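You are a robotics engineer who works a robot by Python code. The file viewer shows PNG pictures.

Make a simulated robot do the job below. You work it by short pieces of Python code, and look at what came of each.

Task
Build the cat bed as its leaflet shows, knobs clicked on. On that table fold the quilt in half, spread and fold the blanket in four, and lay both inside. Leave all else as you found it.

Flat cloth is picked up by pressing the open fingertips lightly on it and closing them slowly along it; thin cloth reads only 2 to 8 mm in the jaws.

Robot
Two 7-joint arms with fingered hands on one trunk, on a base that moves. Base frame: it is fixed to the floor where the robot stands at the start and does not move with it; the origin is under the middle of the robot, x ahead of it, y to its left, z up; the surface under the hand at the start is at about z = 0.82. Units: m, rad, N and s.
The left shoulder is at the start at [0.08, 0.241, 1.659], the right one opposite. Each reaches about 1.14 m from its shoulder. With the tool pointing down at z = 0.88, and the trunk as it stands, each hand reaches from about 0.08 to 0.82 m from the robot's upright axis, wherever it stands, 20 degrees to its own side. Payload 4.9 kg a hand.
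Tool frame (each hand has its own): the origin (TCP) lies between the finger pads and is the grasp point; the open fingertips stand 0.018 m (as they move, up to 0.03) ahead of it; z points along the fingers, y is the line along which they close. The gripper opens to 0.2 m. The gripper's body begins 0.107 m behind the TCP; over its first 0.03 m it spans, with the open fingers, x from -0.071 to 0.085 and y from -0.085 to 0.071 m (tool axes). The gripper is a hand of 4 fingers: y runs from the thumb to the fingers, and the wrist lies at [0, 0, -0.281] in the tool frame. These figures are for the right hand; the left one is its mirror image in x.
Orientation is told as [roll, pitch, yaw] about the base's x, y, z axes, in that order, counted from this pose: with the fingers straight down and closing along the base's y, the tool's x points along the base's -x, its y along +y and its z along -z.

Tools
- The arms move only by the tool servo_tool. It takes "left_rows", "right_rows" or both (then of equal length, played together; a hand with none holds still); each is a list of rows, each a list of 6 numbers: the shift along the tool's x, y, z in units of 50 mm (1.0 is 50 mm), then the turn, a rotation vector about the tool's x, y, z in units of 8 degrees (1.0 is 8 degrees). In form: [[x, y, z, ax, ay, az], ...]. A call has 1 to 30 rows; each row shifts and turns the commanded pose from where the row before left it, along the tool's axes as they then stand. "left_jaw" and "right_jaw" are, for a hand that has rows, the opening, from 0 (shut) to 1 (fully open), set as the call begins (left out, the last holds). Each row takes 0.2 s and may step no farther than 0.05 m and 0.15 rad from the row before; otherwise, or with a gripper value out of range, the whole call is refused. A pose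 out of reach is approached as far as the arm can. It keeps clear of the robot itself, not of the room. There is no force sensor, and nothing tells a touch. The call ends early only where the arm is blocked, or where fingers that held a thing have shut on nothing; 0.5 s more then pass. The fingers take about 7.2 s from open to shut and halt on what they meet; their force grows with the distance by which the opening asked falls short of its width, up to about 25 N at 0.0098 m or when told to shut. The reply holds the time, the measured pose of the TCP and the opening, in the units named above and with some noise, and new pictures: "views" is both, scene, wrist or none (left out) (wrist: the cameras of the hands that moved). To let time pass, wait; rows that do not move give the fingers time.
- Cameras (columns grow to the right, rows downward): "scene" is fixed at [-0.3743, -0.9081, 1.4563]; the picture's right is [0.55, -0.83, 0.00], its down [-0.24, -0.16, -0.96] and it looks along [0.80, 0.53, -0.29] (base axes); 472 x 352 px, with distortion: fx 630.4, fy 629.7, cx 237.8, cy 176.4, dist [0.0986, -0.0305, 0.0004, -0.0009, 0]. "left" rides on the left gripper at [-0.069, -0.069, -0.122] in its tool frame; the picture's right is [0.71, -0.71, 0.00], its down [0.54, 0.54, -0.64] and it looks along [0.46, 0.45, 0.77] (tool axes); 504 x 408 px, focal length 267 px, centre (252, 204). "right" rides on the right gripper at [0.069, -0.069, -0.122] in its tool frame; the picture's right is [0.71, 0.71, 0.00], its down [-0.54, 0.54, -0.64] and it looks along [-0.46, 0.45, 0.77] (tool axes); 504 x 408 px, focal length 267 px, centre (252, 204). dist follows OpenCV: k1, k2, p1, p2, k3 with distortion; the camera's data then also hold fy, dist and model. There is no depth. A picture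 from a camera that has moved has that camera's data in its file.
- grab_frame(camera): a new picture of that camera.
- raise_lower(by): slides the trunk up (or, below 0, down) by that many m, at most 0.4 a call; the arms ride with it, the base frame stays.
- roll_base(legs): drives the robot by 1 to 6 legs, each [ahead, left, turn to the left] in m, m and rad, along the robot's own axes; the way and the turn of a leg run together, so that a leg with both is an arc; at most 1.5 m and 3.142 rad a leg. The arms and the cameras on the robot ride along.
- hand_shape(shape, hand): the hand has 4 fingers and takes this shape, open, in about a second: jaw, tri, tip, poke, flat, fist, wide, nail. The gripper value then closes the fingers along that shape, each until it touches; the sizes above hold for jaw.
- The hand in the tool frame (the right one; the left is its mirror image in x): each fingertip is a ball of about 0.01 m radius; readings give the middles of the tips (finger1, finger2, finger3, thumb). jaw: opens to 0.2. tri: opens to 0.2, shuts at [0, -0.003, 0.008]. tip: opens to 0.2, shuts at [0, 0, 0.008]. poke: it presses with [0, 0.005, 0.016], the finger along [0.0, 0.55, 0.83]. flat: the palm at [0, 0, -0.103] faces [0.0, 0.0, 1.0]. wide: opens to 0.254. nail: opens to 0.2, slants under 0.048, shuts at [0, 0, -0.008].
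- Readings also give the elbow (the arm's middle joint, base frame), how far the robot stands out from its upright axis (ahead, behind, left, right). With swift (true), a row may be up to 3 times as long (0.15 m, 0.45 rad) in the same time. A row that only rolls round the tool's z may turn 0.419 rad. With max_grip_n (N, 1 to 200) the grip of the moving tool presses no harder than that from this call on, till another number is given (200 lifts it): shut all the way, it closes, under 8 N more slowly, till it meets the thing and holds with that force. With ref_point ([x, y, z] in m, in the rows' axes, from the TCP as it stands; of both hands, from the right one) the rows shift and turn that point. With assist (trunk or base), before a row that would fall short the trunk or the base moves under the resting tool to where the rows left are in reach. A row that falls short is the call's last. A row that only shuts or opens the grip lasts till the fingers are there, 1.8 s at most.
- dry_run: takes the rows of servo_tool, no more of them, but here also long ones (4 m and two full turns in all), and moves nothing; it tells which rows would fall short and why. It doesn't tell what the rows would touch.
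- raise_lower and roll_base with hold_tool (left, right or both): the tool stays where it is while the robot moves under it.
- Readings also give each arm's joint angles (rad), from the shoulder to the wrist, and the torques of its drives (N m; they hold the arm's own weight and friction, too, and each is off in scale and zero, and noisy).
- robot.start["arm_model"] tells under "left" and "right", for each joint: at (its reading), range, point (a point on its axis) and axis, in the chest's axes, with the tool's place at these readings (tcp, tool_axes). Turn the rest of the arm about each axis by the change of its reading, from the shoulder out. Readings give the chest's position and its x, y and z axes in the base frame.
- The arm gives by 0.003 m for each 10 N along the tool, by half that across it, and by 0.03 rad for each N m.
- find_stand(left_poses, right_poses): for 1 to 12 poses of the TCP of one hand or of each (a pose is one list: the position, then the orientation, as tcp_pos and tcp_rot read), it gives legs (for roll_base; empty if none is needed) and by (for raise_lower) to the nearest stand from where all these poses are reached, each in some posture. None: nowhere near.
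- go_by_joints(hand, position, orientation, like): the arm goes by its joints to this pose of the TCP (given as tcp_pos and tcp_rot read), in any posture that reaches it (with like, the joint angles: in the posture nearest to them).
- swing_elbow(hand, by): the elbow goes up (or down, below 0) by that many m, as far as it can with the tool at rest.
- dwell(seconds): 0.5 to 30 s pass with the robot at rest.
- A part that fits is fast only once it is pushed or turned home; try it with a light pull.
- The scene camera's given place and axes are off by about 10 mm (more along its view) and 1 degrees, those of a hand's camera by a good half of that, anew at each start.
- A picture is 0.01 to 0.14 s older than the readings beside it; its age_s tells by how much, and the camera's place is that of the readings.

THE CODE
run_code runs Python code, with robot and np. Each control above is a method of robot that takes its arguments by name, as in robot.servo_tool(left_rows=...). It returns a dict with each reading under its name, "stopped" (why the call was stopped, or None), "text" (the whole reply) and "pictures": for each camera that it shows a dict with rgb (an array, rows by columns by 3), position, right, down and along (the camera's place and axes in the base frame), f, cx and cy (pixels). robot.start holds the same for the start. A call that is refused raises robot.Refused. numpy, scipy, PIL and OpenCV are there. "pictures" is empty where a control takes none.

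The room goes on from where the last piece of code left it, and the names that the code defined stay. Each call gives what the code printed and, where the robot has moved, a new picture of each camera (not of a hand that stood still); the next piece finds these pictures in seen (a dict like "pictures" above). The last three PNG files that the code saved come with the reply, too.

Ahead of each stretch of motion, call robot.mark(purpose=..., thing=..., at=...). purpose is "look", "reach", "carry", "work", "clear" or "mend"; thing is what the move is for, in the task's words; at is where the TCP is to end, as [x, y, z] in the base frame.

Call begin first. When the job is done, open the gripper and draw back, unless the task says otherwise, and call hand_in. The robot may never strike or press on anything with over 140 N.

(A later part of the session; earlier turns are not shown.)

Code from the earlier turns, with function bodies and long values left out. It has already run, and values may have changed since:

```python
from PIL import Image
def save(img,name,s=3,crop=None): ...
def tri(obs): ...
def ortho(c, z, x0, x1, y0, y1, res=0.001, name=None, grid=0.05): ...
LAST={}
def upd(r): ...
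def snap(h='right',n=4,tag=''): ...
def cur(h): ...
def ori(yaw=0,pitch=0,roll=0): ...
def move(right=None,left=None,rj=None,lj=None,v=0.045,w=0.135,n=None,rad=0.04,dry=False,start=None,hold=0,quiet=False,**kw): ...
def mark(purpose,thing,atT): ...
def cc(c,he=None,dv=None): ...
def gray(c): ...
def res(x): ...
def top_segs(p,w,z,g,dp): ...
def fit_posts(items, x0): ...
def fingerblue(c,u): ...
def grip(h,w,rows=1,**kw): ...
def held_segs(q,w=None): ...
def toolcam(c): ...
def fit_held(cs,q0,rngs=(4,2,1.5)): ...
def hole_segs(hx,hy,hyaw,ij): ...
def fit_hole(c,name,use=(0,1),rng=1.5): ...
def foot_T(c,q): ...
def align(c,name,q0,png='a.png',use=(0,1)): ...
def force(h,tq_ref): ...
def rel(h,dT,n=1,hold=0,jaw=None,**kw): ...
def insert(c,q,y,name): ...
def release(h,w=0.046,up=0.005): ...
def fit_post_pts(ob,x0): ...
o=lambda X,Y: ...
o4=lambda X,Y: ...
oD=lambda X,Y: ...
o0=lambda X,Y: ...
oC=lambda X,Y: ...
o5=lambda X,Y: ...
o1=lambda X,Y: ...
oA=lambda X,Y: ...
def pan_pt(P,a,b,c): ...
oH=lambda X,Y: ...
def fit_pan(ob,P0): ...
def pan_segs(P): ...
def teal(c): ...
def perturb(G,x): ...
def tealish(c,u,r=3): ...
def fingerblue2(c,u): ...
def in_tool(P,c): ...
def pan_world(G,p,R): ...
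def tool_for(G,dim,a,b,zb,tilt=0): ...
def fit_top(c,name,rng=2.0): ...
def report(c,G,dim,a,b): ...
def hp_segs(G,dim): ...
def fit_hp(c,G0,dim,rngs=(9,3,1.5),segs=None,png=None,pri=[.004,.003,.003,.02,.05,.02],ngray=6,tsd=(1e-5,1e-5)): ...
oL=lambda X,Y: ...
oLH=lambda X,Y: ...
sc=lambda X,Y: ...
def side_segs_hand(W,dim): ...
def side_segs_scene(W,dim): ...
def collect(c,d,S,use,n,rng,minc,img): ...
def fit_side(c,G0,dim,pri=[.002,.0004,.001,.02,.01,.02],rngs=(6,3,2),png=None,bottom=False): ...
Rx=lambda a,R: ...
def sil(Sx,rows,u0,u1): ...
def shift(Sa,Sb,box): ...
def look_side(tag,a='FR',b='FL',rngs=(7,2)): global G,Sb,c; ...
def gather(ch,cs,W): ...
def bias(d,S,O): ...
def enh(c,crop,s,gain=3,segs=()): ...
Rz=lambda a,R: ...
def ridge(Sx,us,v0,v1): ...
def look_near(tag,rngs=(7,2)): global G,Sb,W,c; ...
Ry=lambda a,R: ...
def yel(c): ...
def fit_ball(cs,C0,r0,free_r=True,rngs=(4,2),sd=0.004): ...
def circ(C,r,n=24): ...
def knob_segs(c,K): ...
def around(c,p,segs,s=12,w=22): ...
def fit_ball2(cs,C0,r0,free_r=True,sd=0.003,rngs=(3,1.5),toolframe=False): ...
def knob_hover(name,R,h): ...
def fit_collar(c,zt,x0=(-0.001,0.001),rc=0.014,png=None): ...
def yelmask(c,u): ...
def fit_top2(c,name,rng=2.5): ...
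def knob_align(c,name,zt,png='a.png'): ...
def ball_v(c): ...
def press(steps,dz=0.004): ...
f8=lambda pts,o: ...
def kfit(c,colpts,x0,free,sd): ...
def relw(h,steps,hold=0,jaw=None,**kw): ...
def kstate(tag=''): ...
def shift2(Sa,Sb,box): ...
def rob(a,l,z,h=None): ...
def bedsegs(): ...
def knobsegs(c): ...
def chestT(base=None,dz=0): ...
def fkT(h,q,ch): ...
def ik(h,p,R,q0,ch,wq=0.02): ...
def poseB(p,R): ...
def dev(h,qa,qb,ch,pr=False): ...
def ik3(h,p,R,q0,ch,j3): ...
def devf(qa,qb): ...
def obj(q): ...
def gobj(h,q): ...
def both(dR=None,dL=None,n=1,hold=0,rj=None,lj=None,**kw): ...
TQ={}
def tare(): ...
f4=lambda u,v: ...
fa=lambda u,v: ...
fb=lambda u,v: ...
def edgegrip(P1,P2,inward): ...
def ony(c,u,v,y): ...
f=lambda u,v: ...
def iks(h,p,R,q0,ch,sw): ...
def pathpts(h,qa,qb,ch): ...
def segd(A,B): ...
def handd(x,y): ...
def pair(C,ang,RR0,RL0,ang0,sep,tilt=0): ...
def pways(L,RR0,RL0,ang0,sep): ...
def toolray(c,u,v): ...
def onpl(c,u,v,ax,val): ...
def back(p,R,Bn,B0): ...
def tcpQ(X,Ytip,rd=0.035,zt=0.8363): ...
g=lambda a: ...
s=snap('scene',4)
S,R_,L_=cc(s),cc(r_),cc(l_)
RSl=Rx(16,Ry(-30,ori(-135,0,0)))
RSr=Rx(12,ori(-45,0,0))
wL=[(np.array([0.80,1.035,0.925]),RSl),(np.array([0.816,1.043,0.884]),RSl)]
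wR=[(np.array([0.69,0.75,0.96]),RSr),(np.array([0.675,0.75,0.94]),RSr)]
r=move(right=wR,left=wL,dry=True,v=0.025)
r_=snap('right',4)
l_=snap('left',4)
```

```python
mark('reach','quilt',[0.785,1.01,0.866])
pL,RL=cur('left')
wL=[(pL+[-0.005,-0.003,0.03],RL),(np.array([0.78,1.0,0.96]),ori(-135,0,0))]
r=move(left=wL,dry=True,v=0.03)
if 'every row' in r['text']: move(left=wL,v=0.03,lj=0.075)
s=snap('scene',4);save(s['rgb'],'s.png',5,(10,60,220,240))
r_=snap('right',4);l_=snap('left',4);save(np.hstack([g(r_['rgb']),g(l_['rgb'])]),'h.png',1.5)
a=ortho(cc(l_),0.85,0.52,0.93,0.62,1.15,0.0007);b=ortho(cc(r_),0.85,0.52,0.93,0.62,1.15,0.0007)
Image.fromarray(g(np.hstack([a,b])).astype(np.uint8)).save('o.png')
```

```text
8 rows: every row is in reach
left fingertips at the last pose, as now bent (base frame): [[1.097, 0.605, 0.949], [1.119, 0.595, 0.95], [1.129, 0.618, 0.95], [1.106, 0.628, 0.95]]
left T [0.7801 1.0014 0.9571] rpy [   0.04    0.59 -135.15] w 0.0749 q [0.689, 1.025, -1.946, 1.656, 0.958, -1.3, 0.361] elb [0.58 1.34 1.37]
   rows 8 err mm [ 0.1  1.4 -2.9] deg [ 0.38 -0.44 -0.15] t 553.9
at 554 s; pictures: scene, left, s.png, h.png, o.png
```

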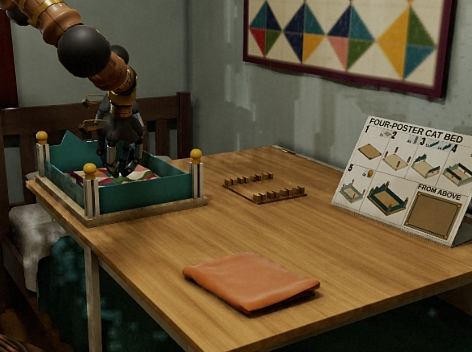

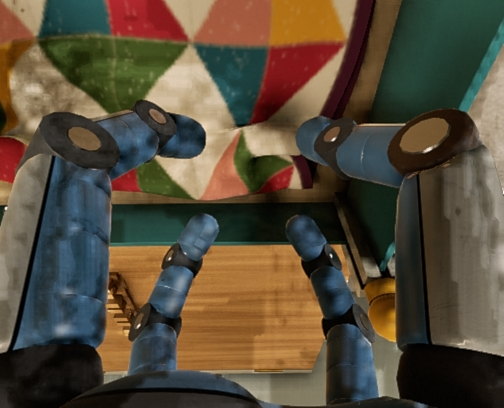

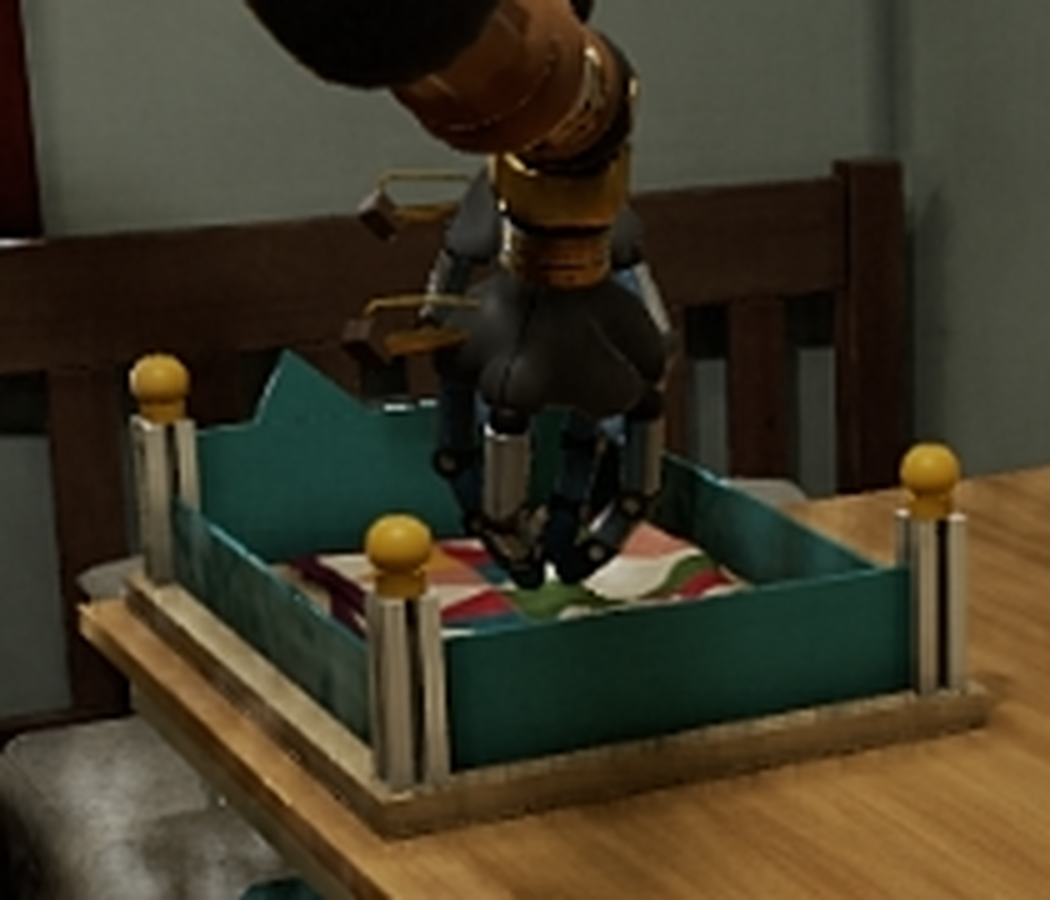

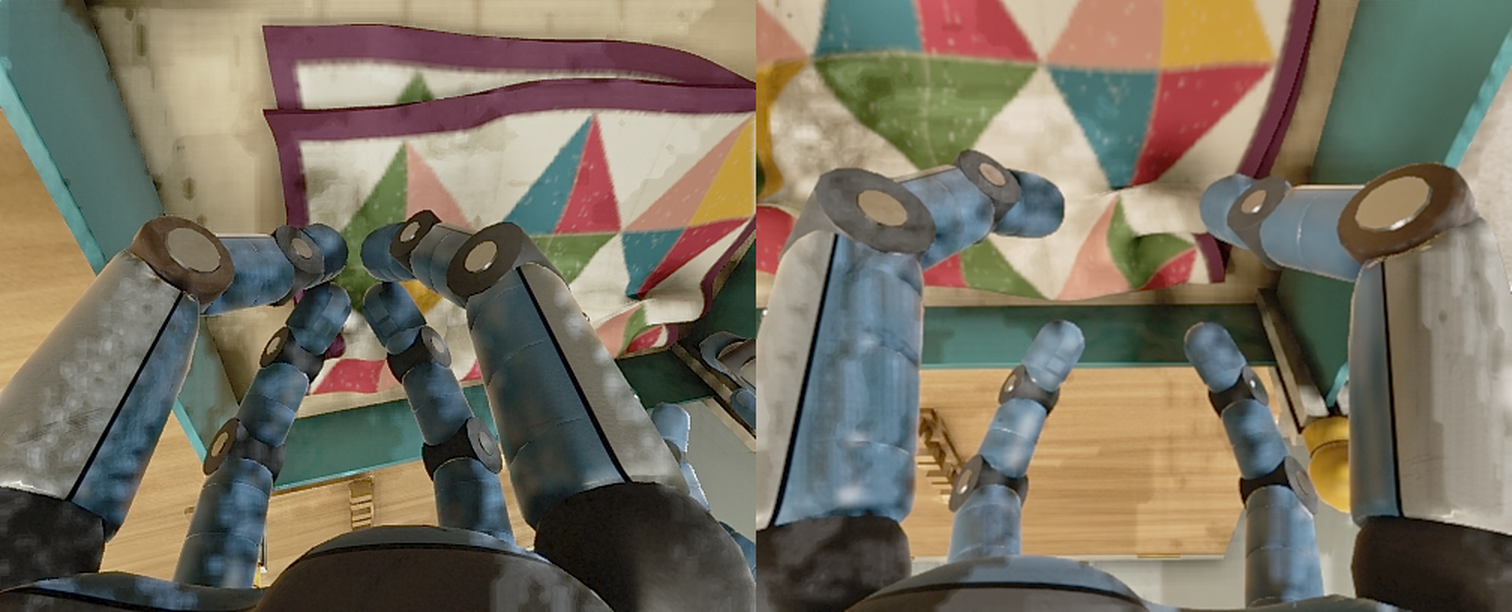

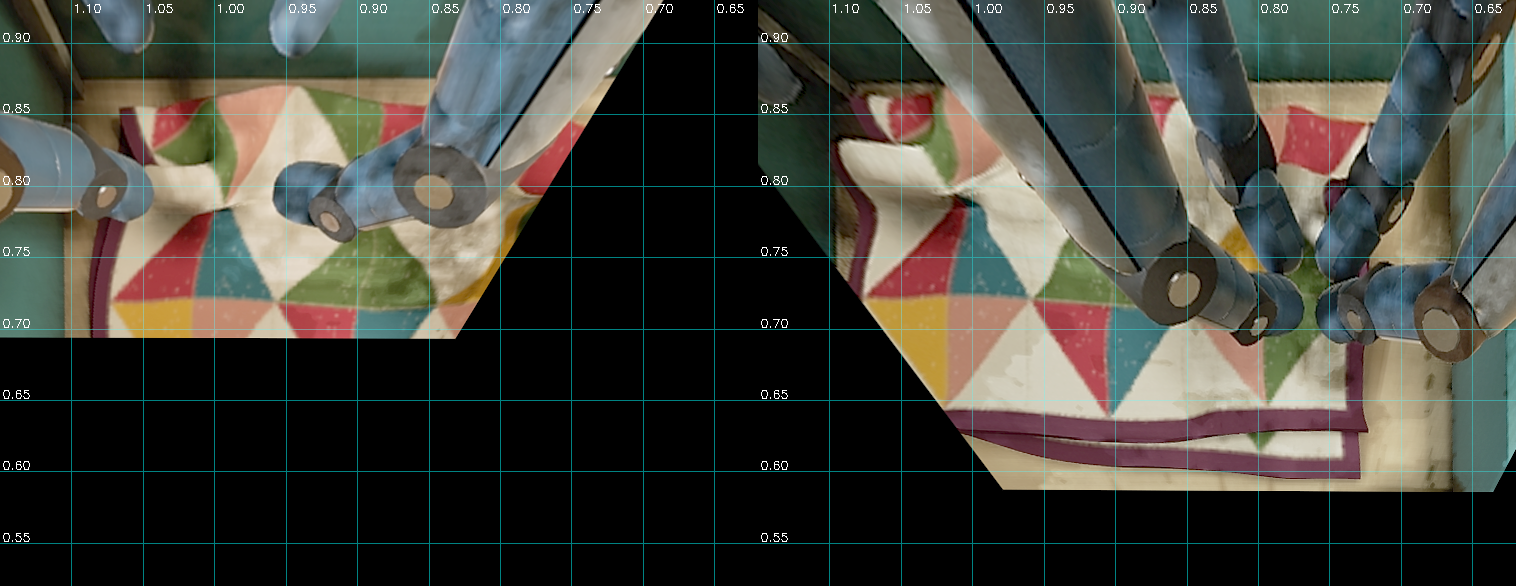

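```python
RU=ori(-135,0,0)
wL=[(np.array([0.80,1.006,0.91]),RU),(np.array([0.804,1.007,0.876]),RU)]
r=move(left=wL,dry=True,v=0.022)
if 'every row' in r['text']: move(left=wL,v=0.022,lj=0.079)
tare();z=cur('left')[0][2]
both(None,[0,0,0.867-z],n=2)
for i in range(4):
    if force('left',TQ['left'])[2]>6: break
    both(None,[0,0,-0.002],n=1)
r_=snap('right',4);l_=snap('left',4);save(np.hstack([g(r_['rgb']),g(l_['rgb'])]),'h.png',1.5)
```

```text
5 rows: every row is in reach
left fingertips at the last pose, as now bent (base frame): [[1.092, 0.589, 0.869], [1.154, 0.563, 0.869], [1.18, 0.624, 0.869], [1.119, 0.65, 0.868]]
left T [0.8037 1.0065 0.8763] rpy [  -0.01    0.05 -135.18] w 0.0788 q [0.613, 0.948, -1.951, 1.401, 0.958, -1.162, 0.243] elb [0.58 1.31 1.34]
   rows 5 err mm [-0.3 -0.5  0.3] deg [ 0.04 -0.03 -0.18] t 555.9
left [0.804  1.0065 0.8695] w 0.0792 F [-0.1 -0.2  4.1] tipz [0.0082 0.008  0.008  0.0081]
left [0.8043 1.0061 0.8683] w 0.0792 F [-2.5  2.  11.6] tipz [0.0082 0.008  0.008  0.0081]
at 557 s; pictures: scene, left, h.png
```

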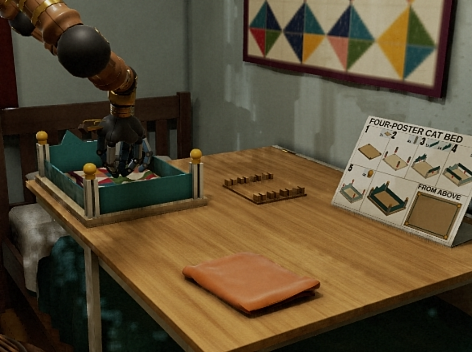

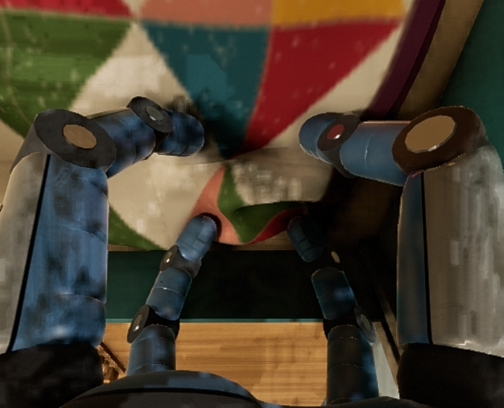

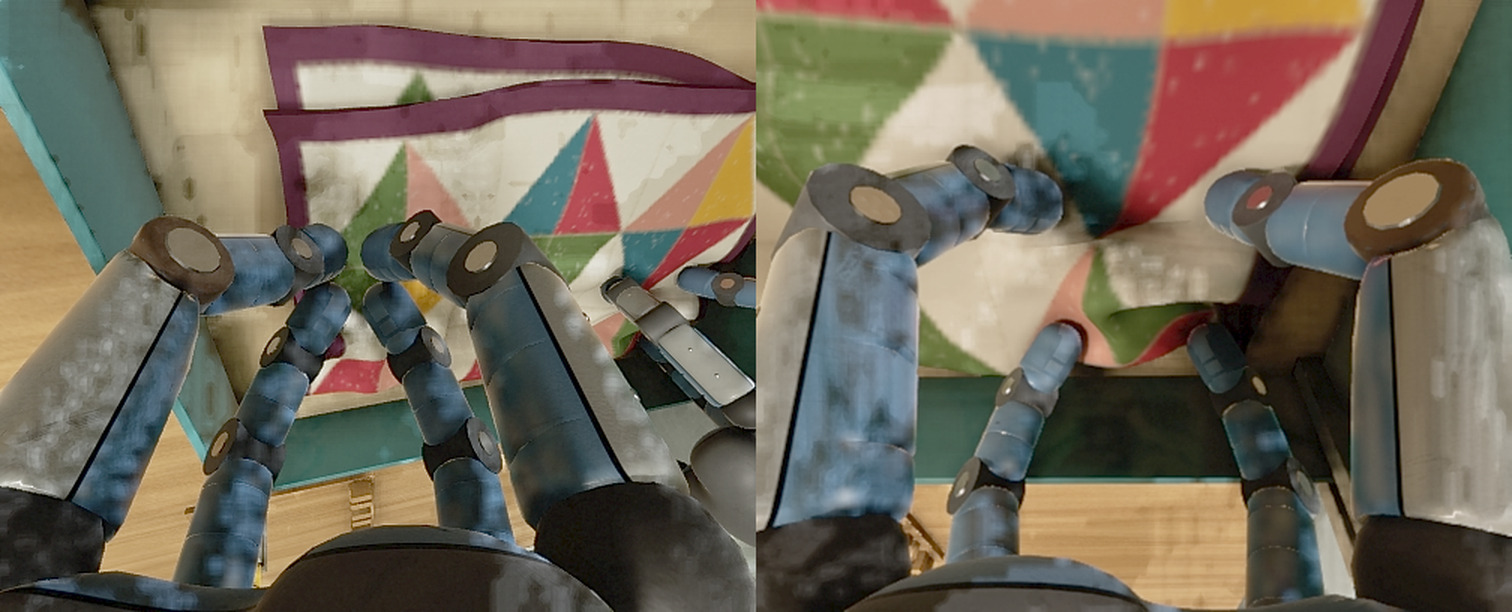

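```python
mark('work','quilt',[0.784,1.004,0.866])
both(None,[-0.02,-0.002,0.0],n=8,hold=1,lj=0.125)
r_=snap('right',4);l_=snap('left',4);save(np.hstack([g(r_['rgb']),g(l_['rgb'])]),'h.png',1.5)
```

```text
left [0.7851 1.0053 0.8672] w 0.071 F [-0.1  1.9  9.1] tipz [0.0062 0.0066 0.0067 0.0065]
at 560 s; pictures: scene, left, h.png
```

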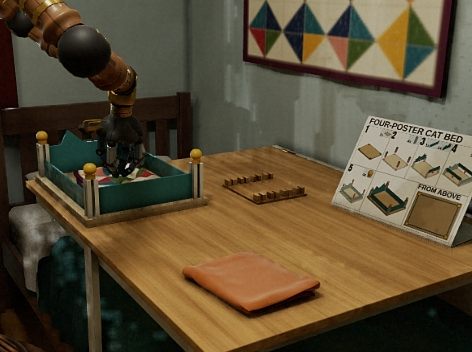

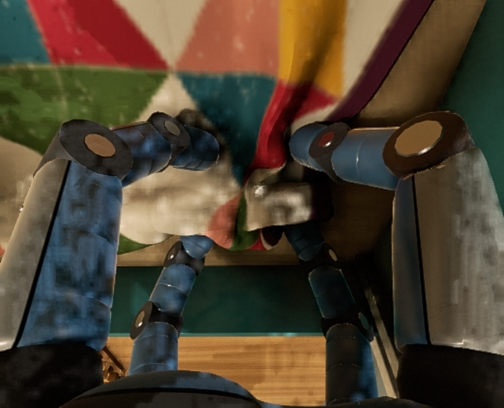

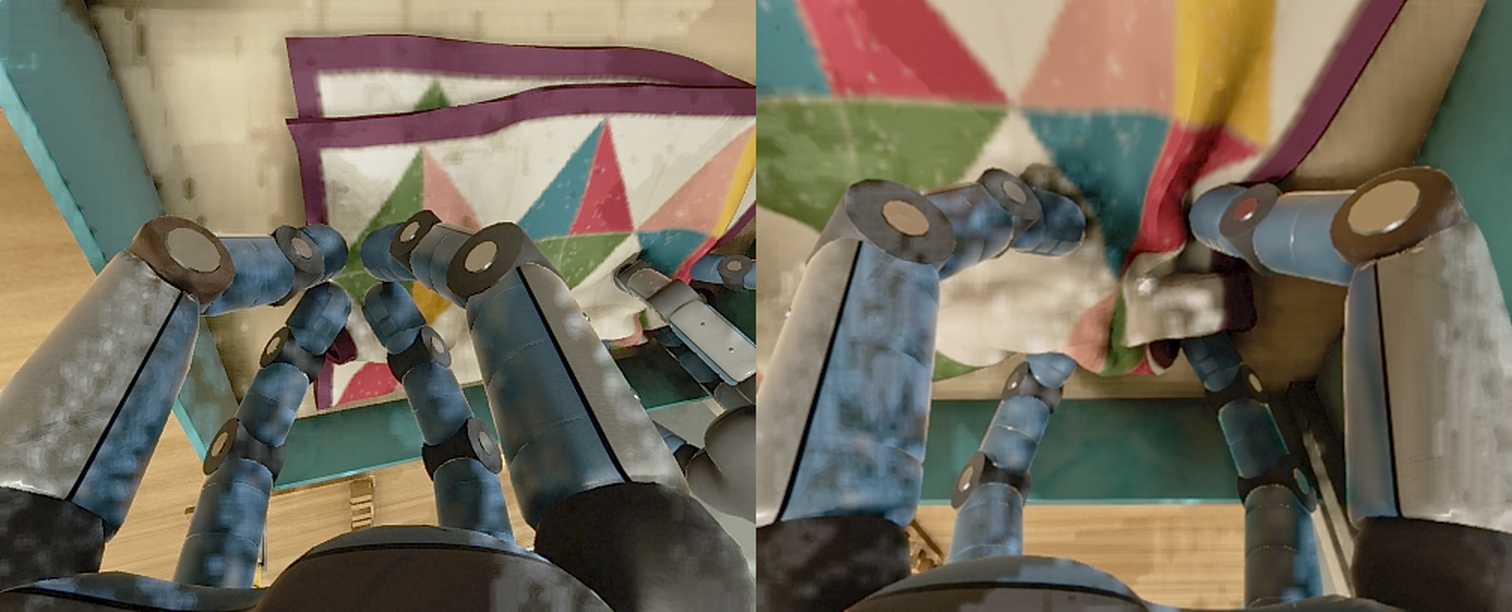

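```python
print(LAST['text'][:2500])
```

```text
t: 559.6
left_tcp_pos: [1.1191, 0.613, 0.8674]
left_tcp_rot: [-0.002, 0.0, -2.766]
left_gripper_width: 0.071
left_shape: jaw
left_fingertips: [[-0.0386, 0.0, 0.0062], [-0.0001, 0.0429, 0.0066], [0.0447, 0.0002, 0.0067], [-0.0002, -0.0439, 0.0065]]
left_joint angles: [0.637, 0.925, -1.974, 1.428, 0.925, -1.164, 0.267]
left_joint torques: [-3.03, 28.98, 6.57, 6.3, 0.71, 0.08, -0.11]
left_elbow: [1.042, 0.978, 1.332]
right_tcp_pos: [0.9149, 0.4227, 0.94]
right_tcp_rot: [0.147, 0.152, -1.18]
right_gripper_width: 0.0152
right_shape: jaw
right_fingertips: [[0.0168, 0.0008, 0.0086], [0.0, 0.0177, 0.0078], [-0.0181, -0.0005, 0.0083], [0.0004, -0.0181, 0.008]]
right_joint angles: [1.14, 0.916, -2.14, 1.911, 0.859, -1.187, 0.251]
right_joint torques: [-1.11, 18.54, 11.6, 9.69, 0.43, 0.27, -0.33]
right_elbow: [0.557, 0.148, 1.323]
left joints allow a turn about the tool's z of: [3.491, -3.316]
trunk travel left (down, up): [-0.632, 0.208]
robot x, y, heading: [0.5271, 0.7412, -0.396]
stands out: [0.67, 0.3, 0.49, 0.62]
chest position: [0.5343, 0.7372, 1.6184]
chest axes: [[0.9229, -0.3849, -0.0038], [0.3849, 0.9229, 0.0006], [0.0033, -0.002, 1.0]]
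at 560 s; pictures: none, as the robot has not moved
```

```python
mark('mend','quilt',[0.74,1.0,1.0])
both(None,[0,0,0.012],n=2,hold=3,lj=0.09)
l_=snap('left',2);a0=g(l_['rgb'])
print(LAST['left_fingertips'])
save(a0,'h.png',1.5)
```

```text
left [0.7845 1.0047 0.8769] w 0.0889 F [0.7 0.6 1.1] tipz [0.0074 0.0082 0.0081 0.0083]
[[-0.0547, 0.0, 0.0074], [-0.0007, 0.0548, 0.0082], [0.0552, -0.0003, 0.0081], [0.0005, -0.0557, 0.0083]]
at 561 s; pictures: scene, left, h.png
```

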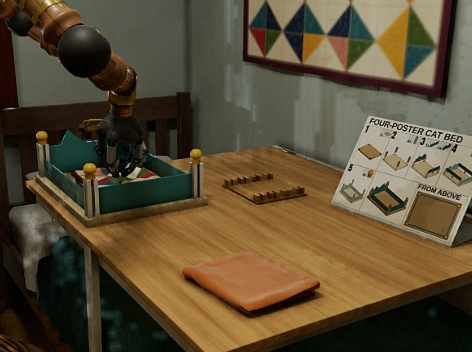

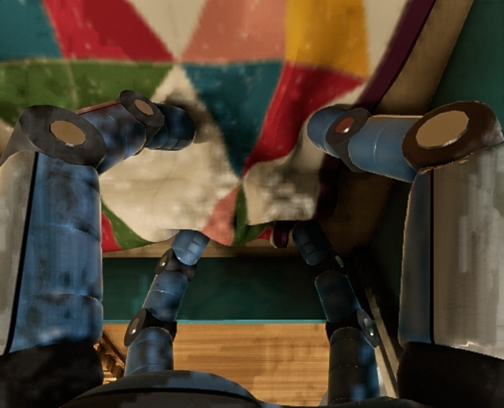

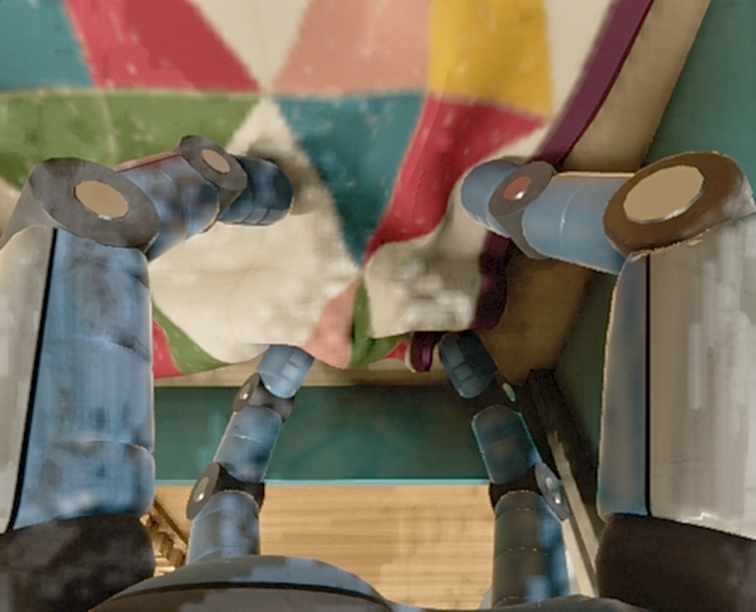

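```python
wL=[(np.array([0.78,1.0,0.93]),RU),(np.array([0.71,1.0,1.07]),Ry(8,RU))];wR=[(np.array([0.68,0.755,0.97]),RSr),(np.array([0.71,0.76,1.07]),Ry(8,ori(-45,0,0)))]
r=move(right=wR,left=wL,dry=True,v=0.035)
if 'every row' in r['text']: move(right=wR,left=wL,v=0.035,rj=0.09)
s=snap('scene',6);save(s['rgb'],'s.png',5,(10,60,220,240))
r_=snap('right',4);l_=snap('left',4);save(np.hstack([g(r_['rgb'])[0:230,170:504],g(l_['rgb'])[0:230,0:350]]),'h.png',2.3)
a=ortho(cc(l_),0.85,0.52,0.93,0.62,1.15,0.0007);b=ortho(cc(r_),0.85,0.52,0.93,0.62,1.15,0.0007)
Image.fromarray(g(np.hstack([a,b])).astype(np.uint8)).save('o.png')
```

```text
8 rows: every row is in reach
left fingertips at the last pose, as now bent (base frame): [[0.995, 0.618, 1.068], [1.066, 0.588, 1.057], [1.097, 0.659, 1.057], [1.026, 0.69, 1.068]]
right fingertips at the last pose, as now bent (base frame): [[0.945, 0.435, 1.064], [0.968, 0.425, 1.06], [0.957, 0.402, 1.06], [0.934, 0.412, 1.064]]
right T [0.7099 0.7603 1.0698] rpy [ -5.63   5.83 -45.58] w 0.0901 q [0.859, 1.047, -1.845, 1.957, 1.115, -1.59, 0.412] elb [0.56 0.39 1.38]
   rows 8 err mm [-0.1  0.3 -0.2] deg [ 0.16  0.09 -0.3 ] t 562.9
left T [0.7096 1.0004 1.0702] rpy [  -5.3    -5.57 -134.55] w 0.0889 q [0.763, 1.115, -1.874, 1.934, 1.164, -1.513, 0.464] elb [0.58 1.38 1.41]
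   rows 8 err mm [-0.4  0.4  0.2] deg [-0.21 -0.32  0.21] t 562.9
at 563 s; pictures: scene, right, left, s.png, h.png, o.png
```

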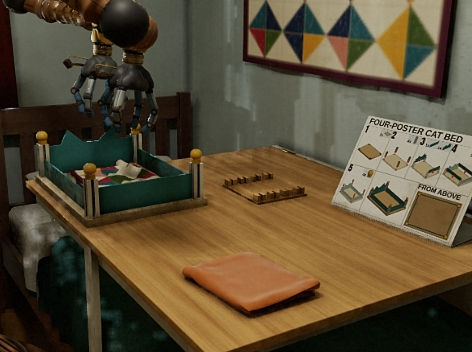

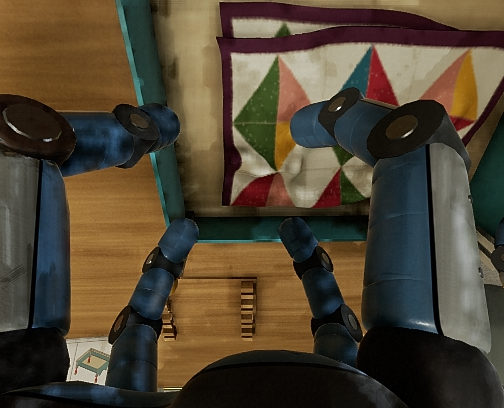

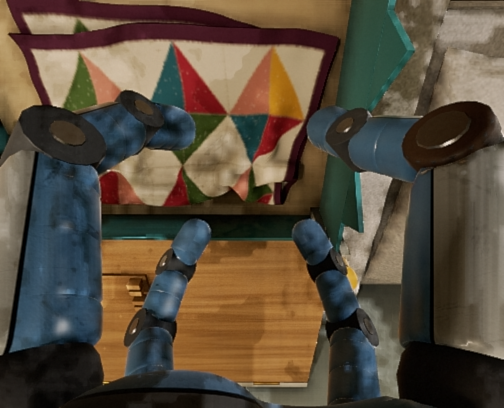

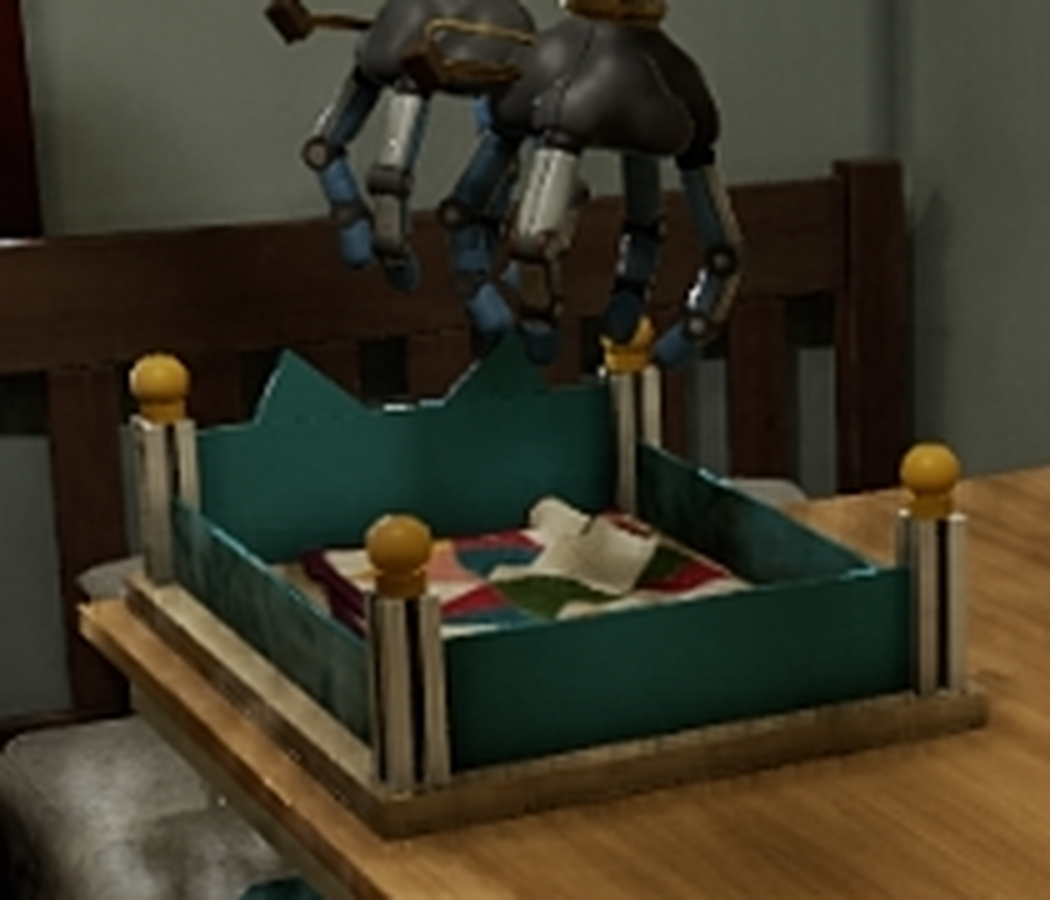

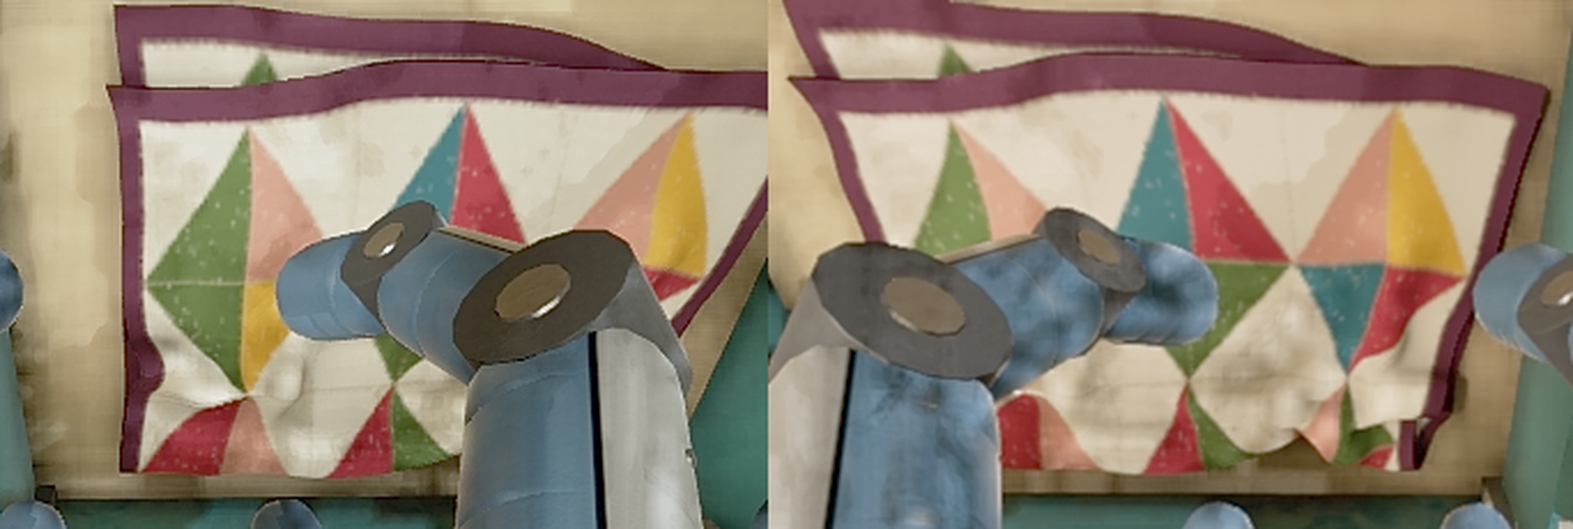

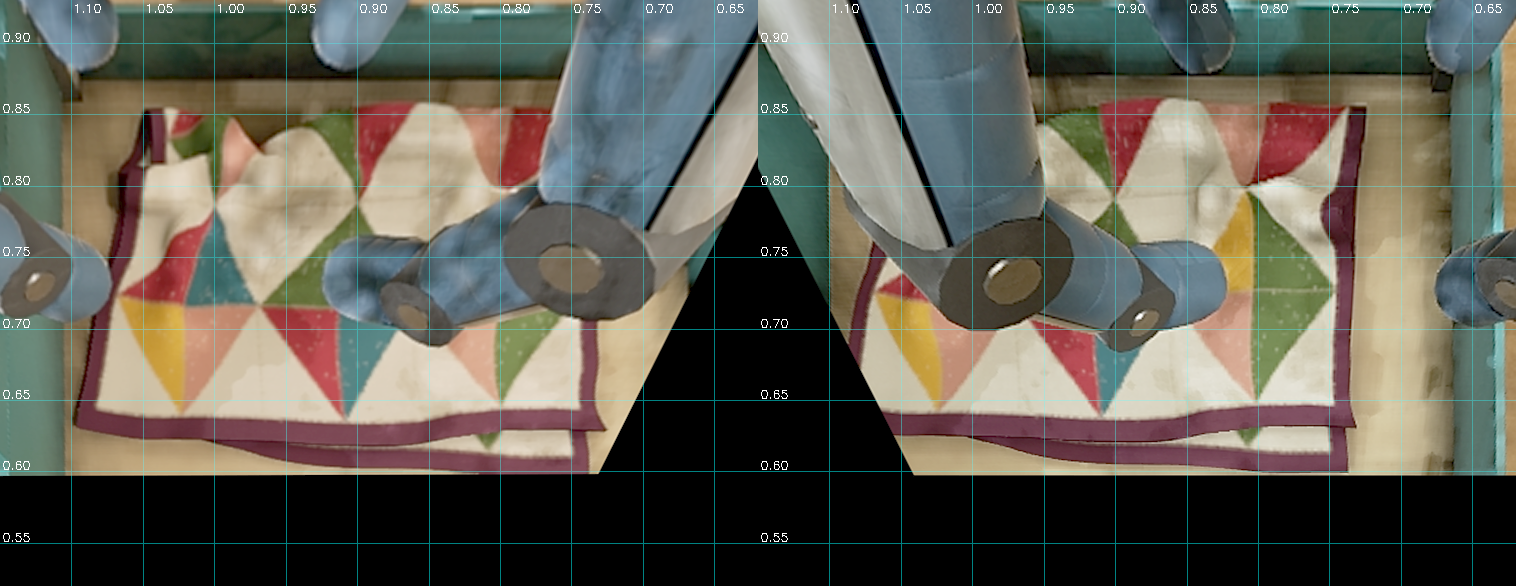

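```python
RHl=Rx(6,Ry(-11,ori(-45,0,0)));RAr=Rx(10,Ry(-15,ori(-45,0,0)));RBr=Rx(20,ori(-45,0,0))
wL=[(np.array([0.83,1.02,0.96]),RHl),(np.array([0.841,1.028,0.905]),RHl)]
wR=[(np.array([0.81,0.79,0.95]),RAr),(np.array([0.832,0.80,0.885]),RAr)]
r=move(right=wR,left=wL,dry=True)
r=move(right=wR+[(np.array([0.832,0.76,0.868]),RAr),(np.array([0.80,0.77,0.93]),RAr),(np.array([0.66,0.85,0.94]),RBr),(np.array([0.66,1.0,0.93]),RBr),(np.array([0.678,1.02,0.868]),RBr)],left=wL+[(np.array([0.841,1.028,0.868]),RHl)]*5,dry=True)
```

```text
16 rows: every row is in reach
left fingertips at the last pose, as now bent (base frame): [[1.199, 0.561, 0.9], [1.23, 0.632, 0.908], [1.16, 0.664, 0.894], [1.13, 0.593, 0.885]]
right fingertips at the last pose, as now bent (base frame): [[1.064, 0.458, 0.875], [1.132, 0.426, 0.895], [1.102, 0.355, 0.881], [1.034, 0.388, 0.861]]
26 rows: every row is in reach
left fingertips at the last pose, as now bent (base frame): [[1.199, 0.561, 0.863], [1.23, 0.632, 0.871], [1.16, 0.664, 0.857], [1.13, 0.593, 0.849]]
right fingertips at the last pose, as now bent (base frame): [[1.004, 0.721, 0.873], [1.076, 0.69, 0.874], [1.047, 0.623, 0.847], [0.976, 0.653, 0.847]]
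at 563 s; pictures: scene
```

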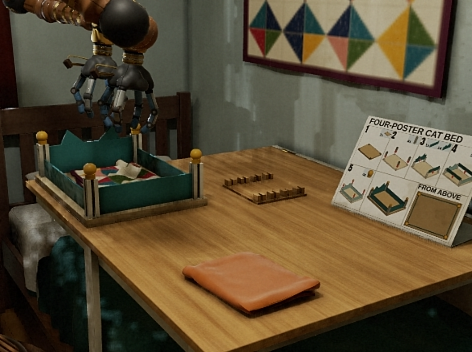

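```python
mark('mend','quilt',[0.841,1.028,0.868])
move(right=wR,left=wL,rj=0.013,lj=0.013,hold=1)
tare();r_=snap('right',4);l_=snap('left',4);save(np.hstack([g(r_['rgb']),g(l_['rgb'])]),'h.png',1.5)
a=ortho(cc(l_),0.852,0.72,0.92,0.92,1.13,0.0003,grid=0.02);Image.fromarray(g(a).astype(np.uint8)).save('o.png')
```

```text
right T [0.8326 0.7997 0.8856] rpy [ 17.77  -3.47 -46.52] w 0.0113 q [0.827, 0.827, -1.958, 1.543, 0.635, -0.986, 0.305] elb [0.52 0.44 1.3 ]
   rows 17 err mm [ 0.6 -0.3  0.6] deg [-0.06 -0.2   0.32] t 566.6
left T [0.8399 1.0283 0.9048] rpy [ 11.89  -3.15 -46.16] w 0.0129 q [0.731, 0.726, -1.737, 1.497, 0.508, -1.374, 1.714] elb [0.51 1.3  1.27]
   rows 17 err mm [-1.1  0.3 -0.2] deg [ 0.12  0.31 -0.22] t 566.6
at 567 s; pictures: scene, right, left, h.png, o.png
```

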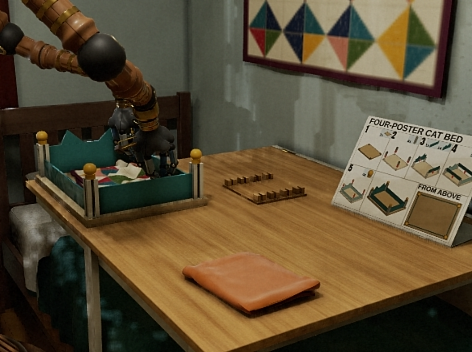

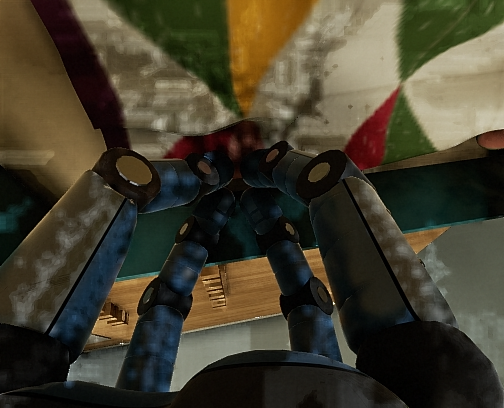

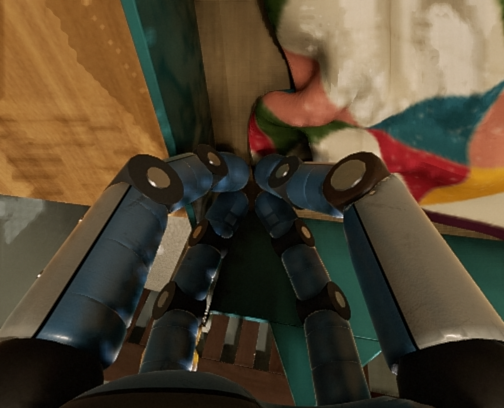

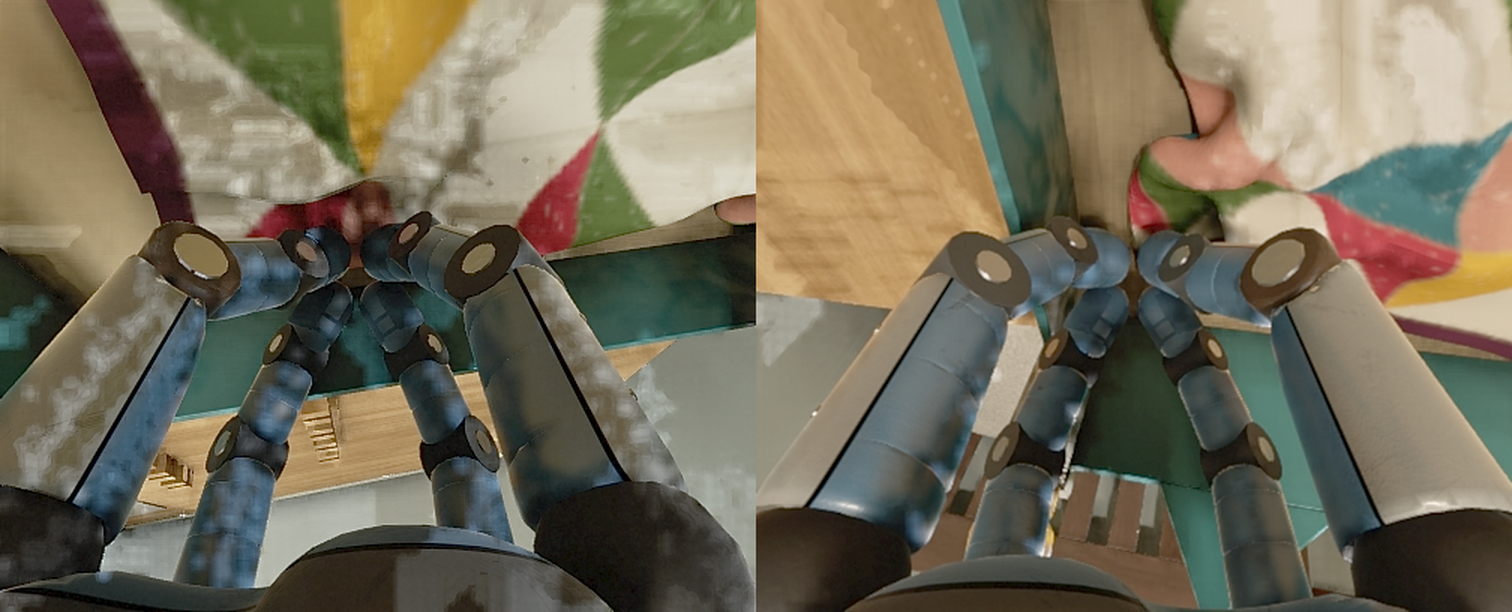

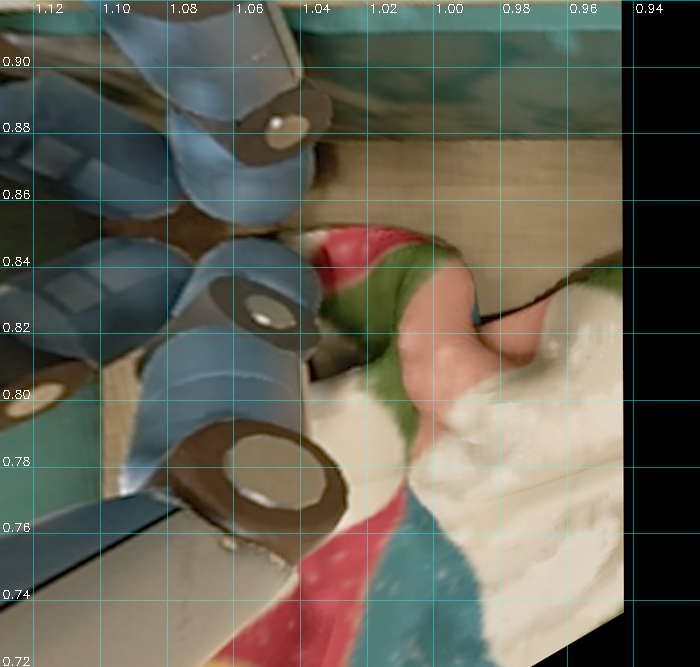

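```python
def press(FR=None,FL=None,step=0.002,nmax=7):
    for i in range(nmax):
        dR=[0,0,-step] if FR is not None and force('right',TQ['right'])[2]<FR else None
        dL=[0,0,-step] if FL is not None and force('left',TQ['left'])[2]<FL else None
        if dR is None and dL is None: break
        both(dR,dL,n=1)
zR=cur('right')[0][2];zL=cur('left')[0][2]
both([0.002,0,0.872-zR],[0.003,0.003,0.871-zL],n=4)
press(3.5,9)
r_=snap('right',4);l_=snap('left',4);save(np.hstack([g(r_['rgb']),g(l_['rgb'])]),'h.png',1.5)
```

```text
right [0.8338 0.7997 0.8726] w 0.0117 F [-0.7 -1.1  3.3] tipz [0.0088 0.0076 0.0083 0.0084]
left [0.8428 1.0308 0.8716] w 0.0129 F [-3.7 -1.2  7.8] tipz [0.0083 0.0084 0.0076 0.0078]
right [0.834  0.8    0.8712] w 0.0133 F [-0.6 -0.1  4. ] tipz [0.0077 0.0076 0.0083 0.0066]
left [0.8425 1.0307 0.8705] w 0.0121 F [-3.7 -0.4  8. ] tipz [0.0083 0.0084 0.0077 0.0076]
left [0.8426 1.0305 0.8696] w 0.0133 F [-5.  -1.2 12.1] tipz [0.0083 0.0084 0.0067 0.0068]
at 569 s; pictures: scene, right, left, h.png
```

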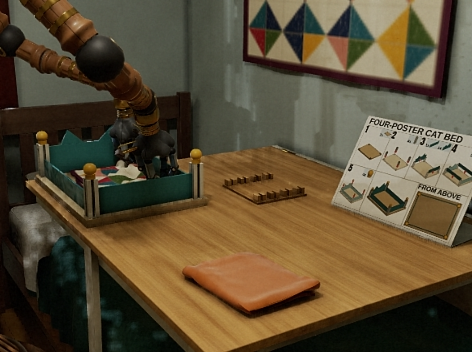

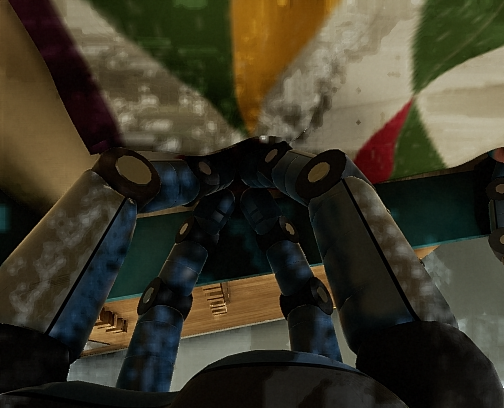

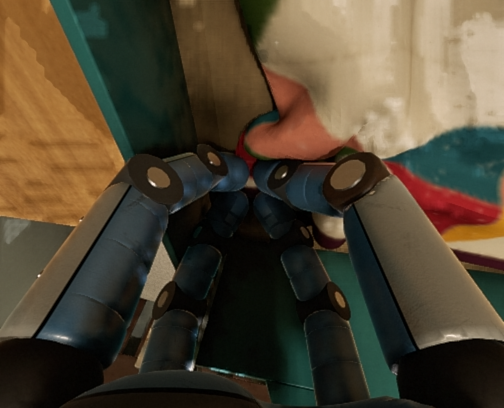

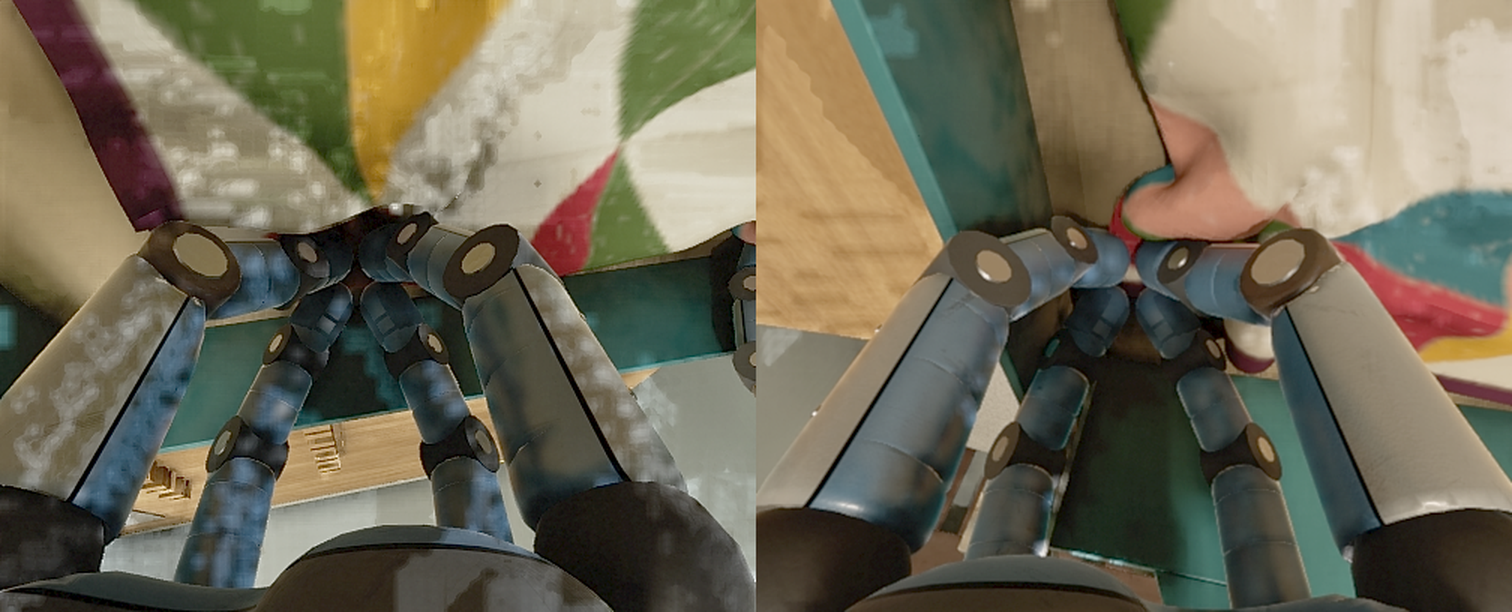

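```python
both([-0.004,-0.04,0],None,n=7)
r_=snap('right',4);l_=snap('left',4);save(np.hstack([g(r_['rgb']),g(l_['rgb'])]),'h.png',1.5)
s=snap('scene',6);save(s['rgb'],'s.png',5,(10,60,220,240));print(force('left',TQ['left']))
```

```text
right [0.8292 0.7626 0.8719] w 0.0121 F [2.5 3.2 3. ] tipz [0.0077 0.0076 0.0083 0.0078]
[-2.4 -1.3 13.1]
at 571 s; pictures: scene, right, h.png, s.png
```

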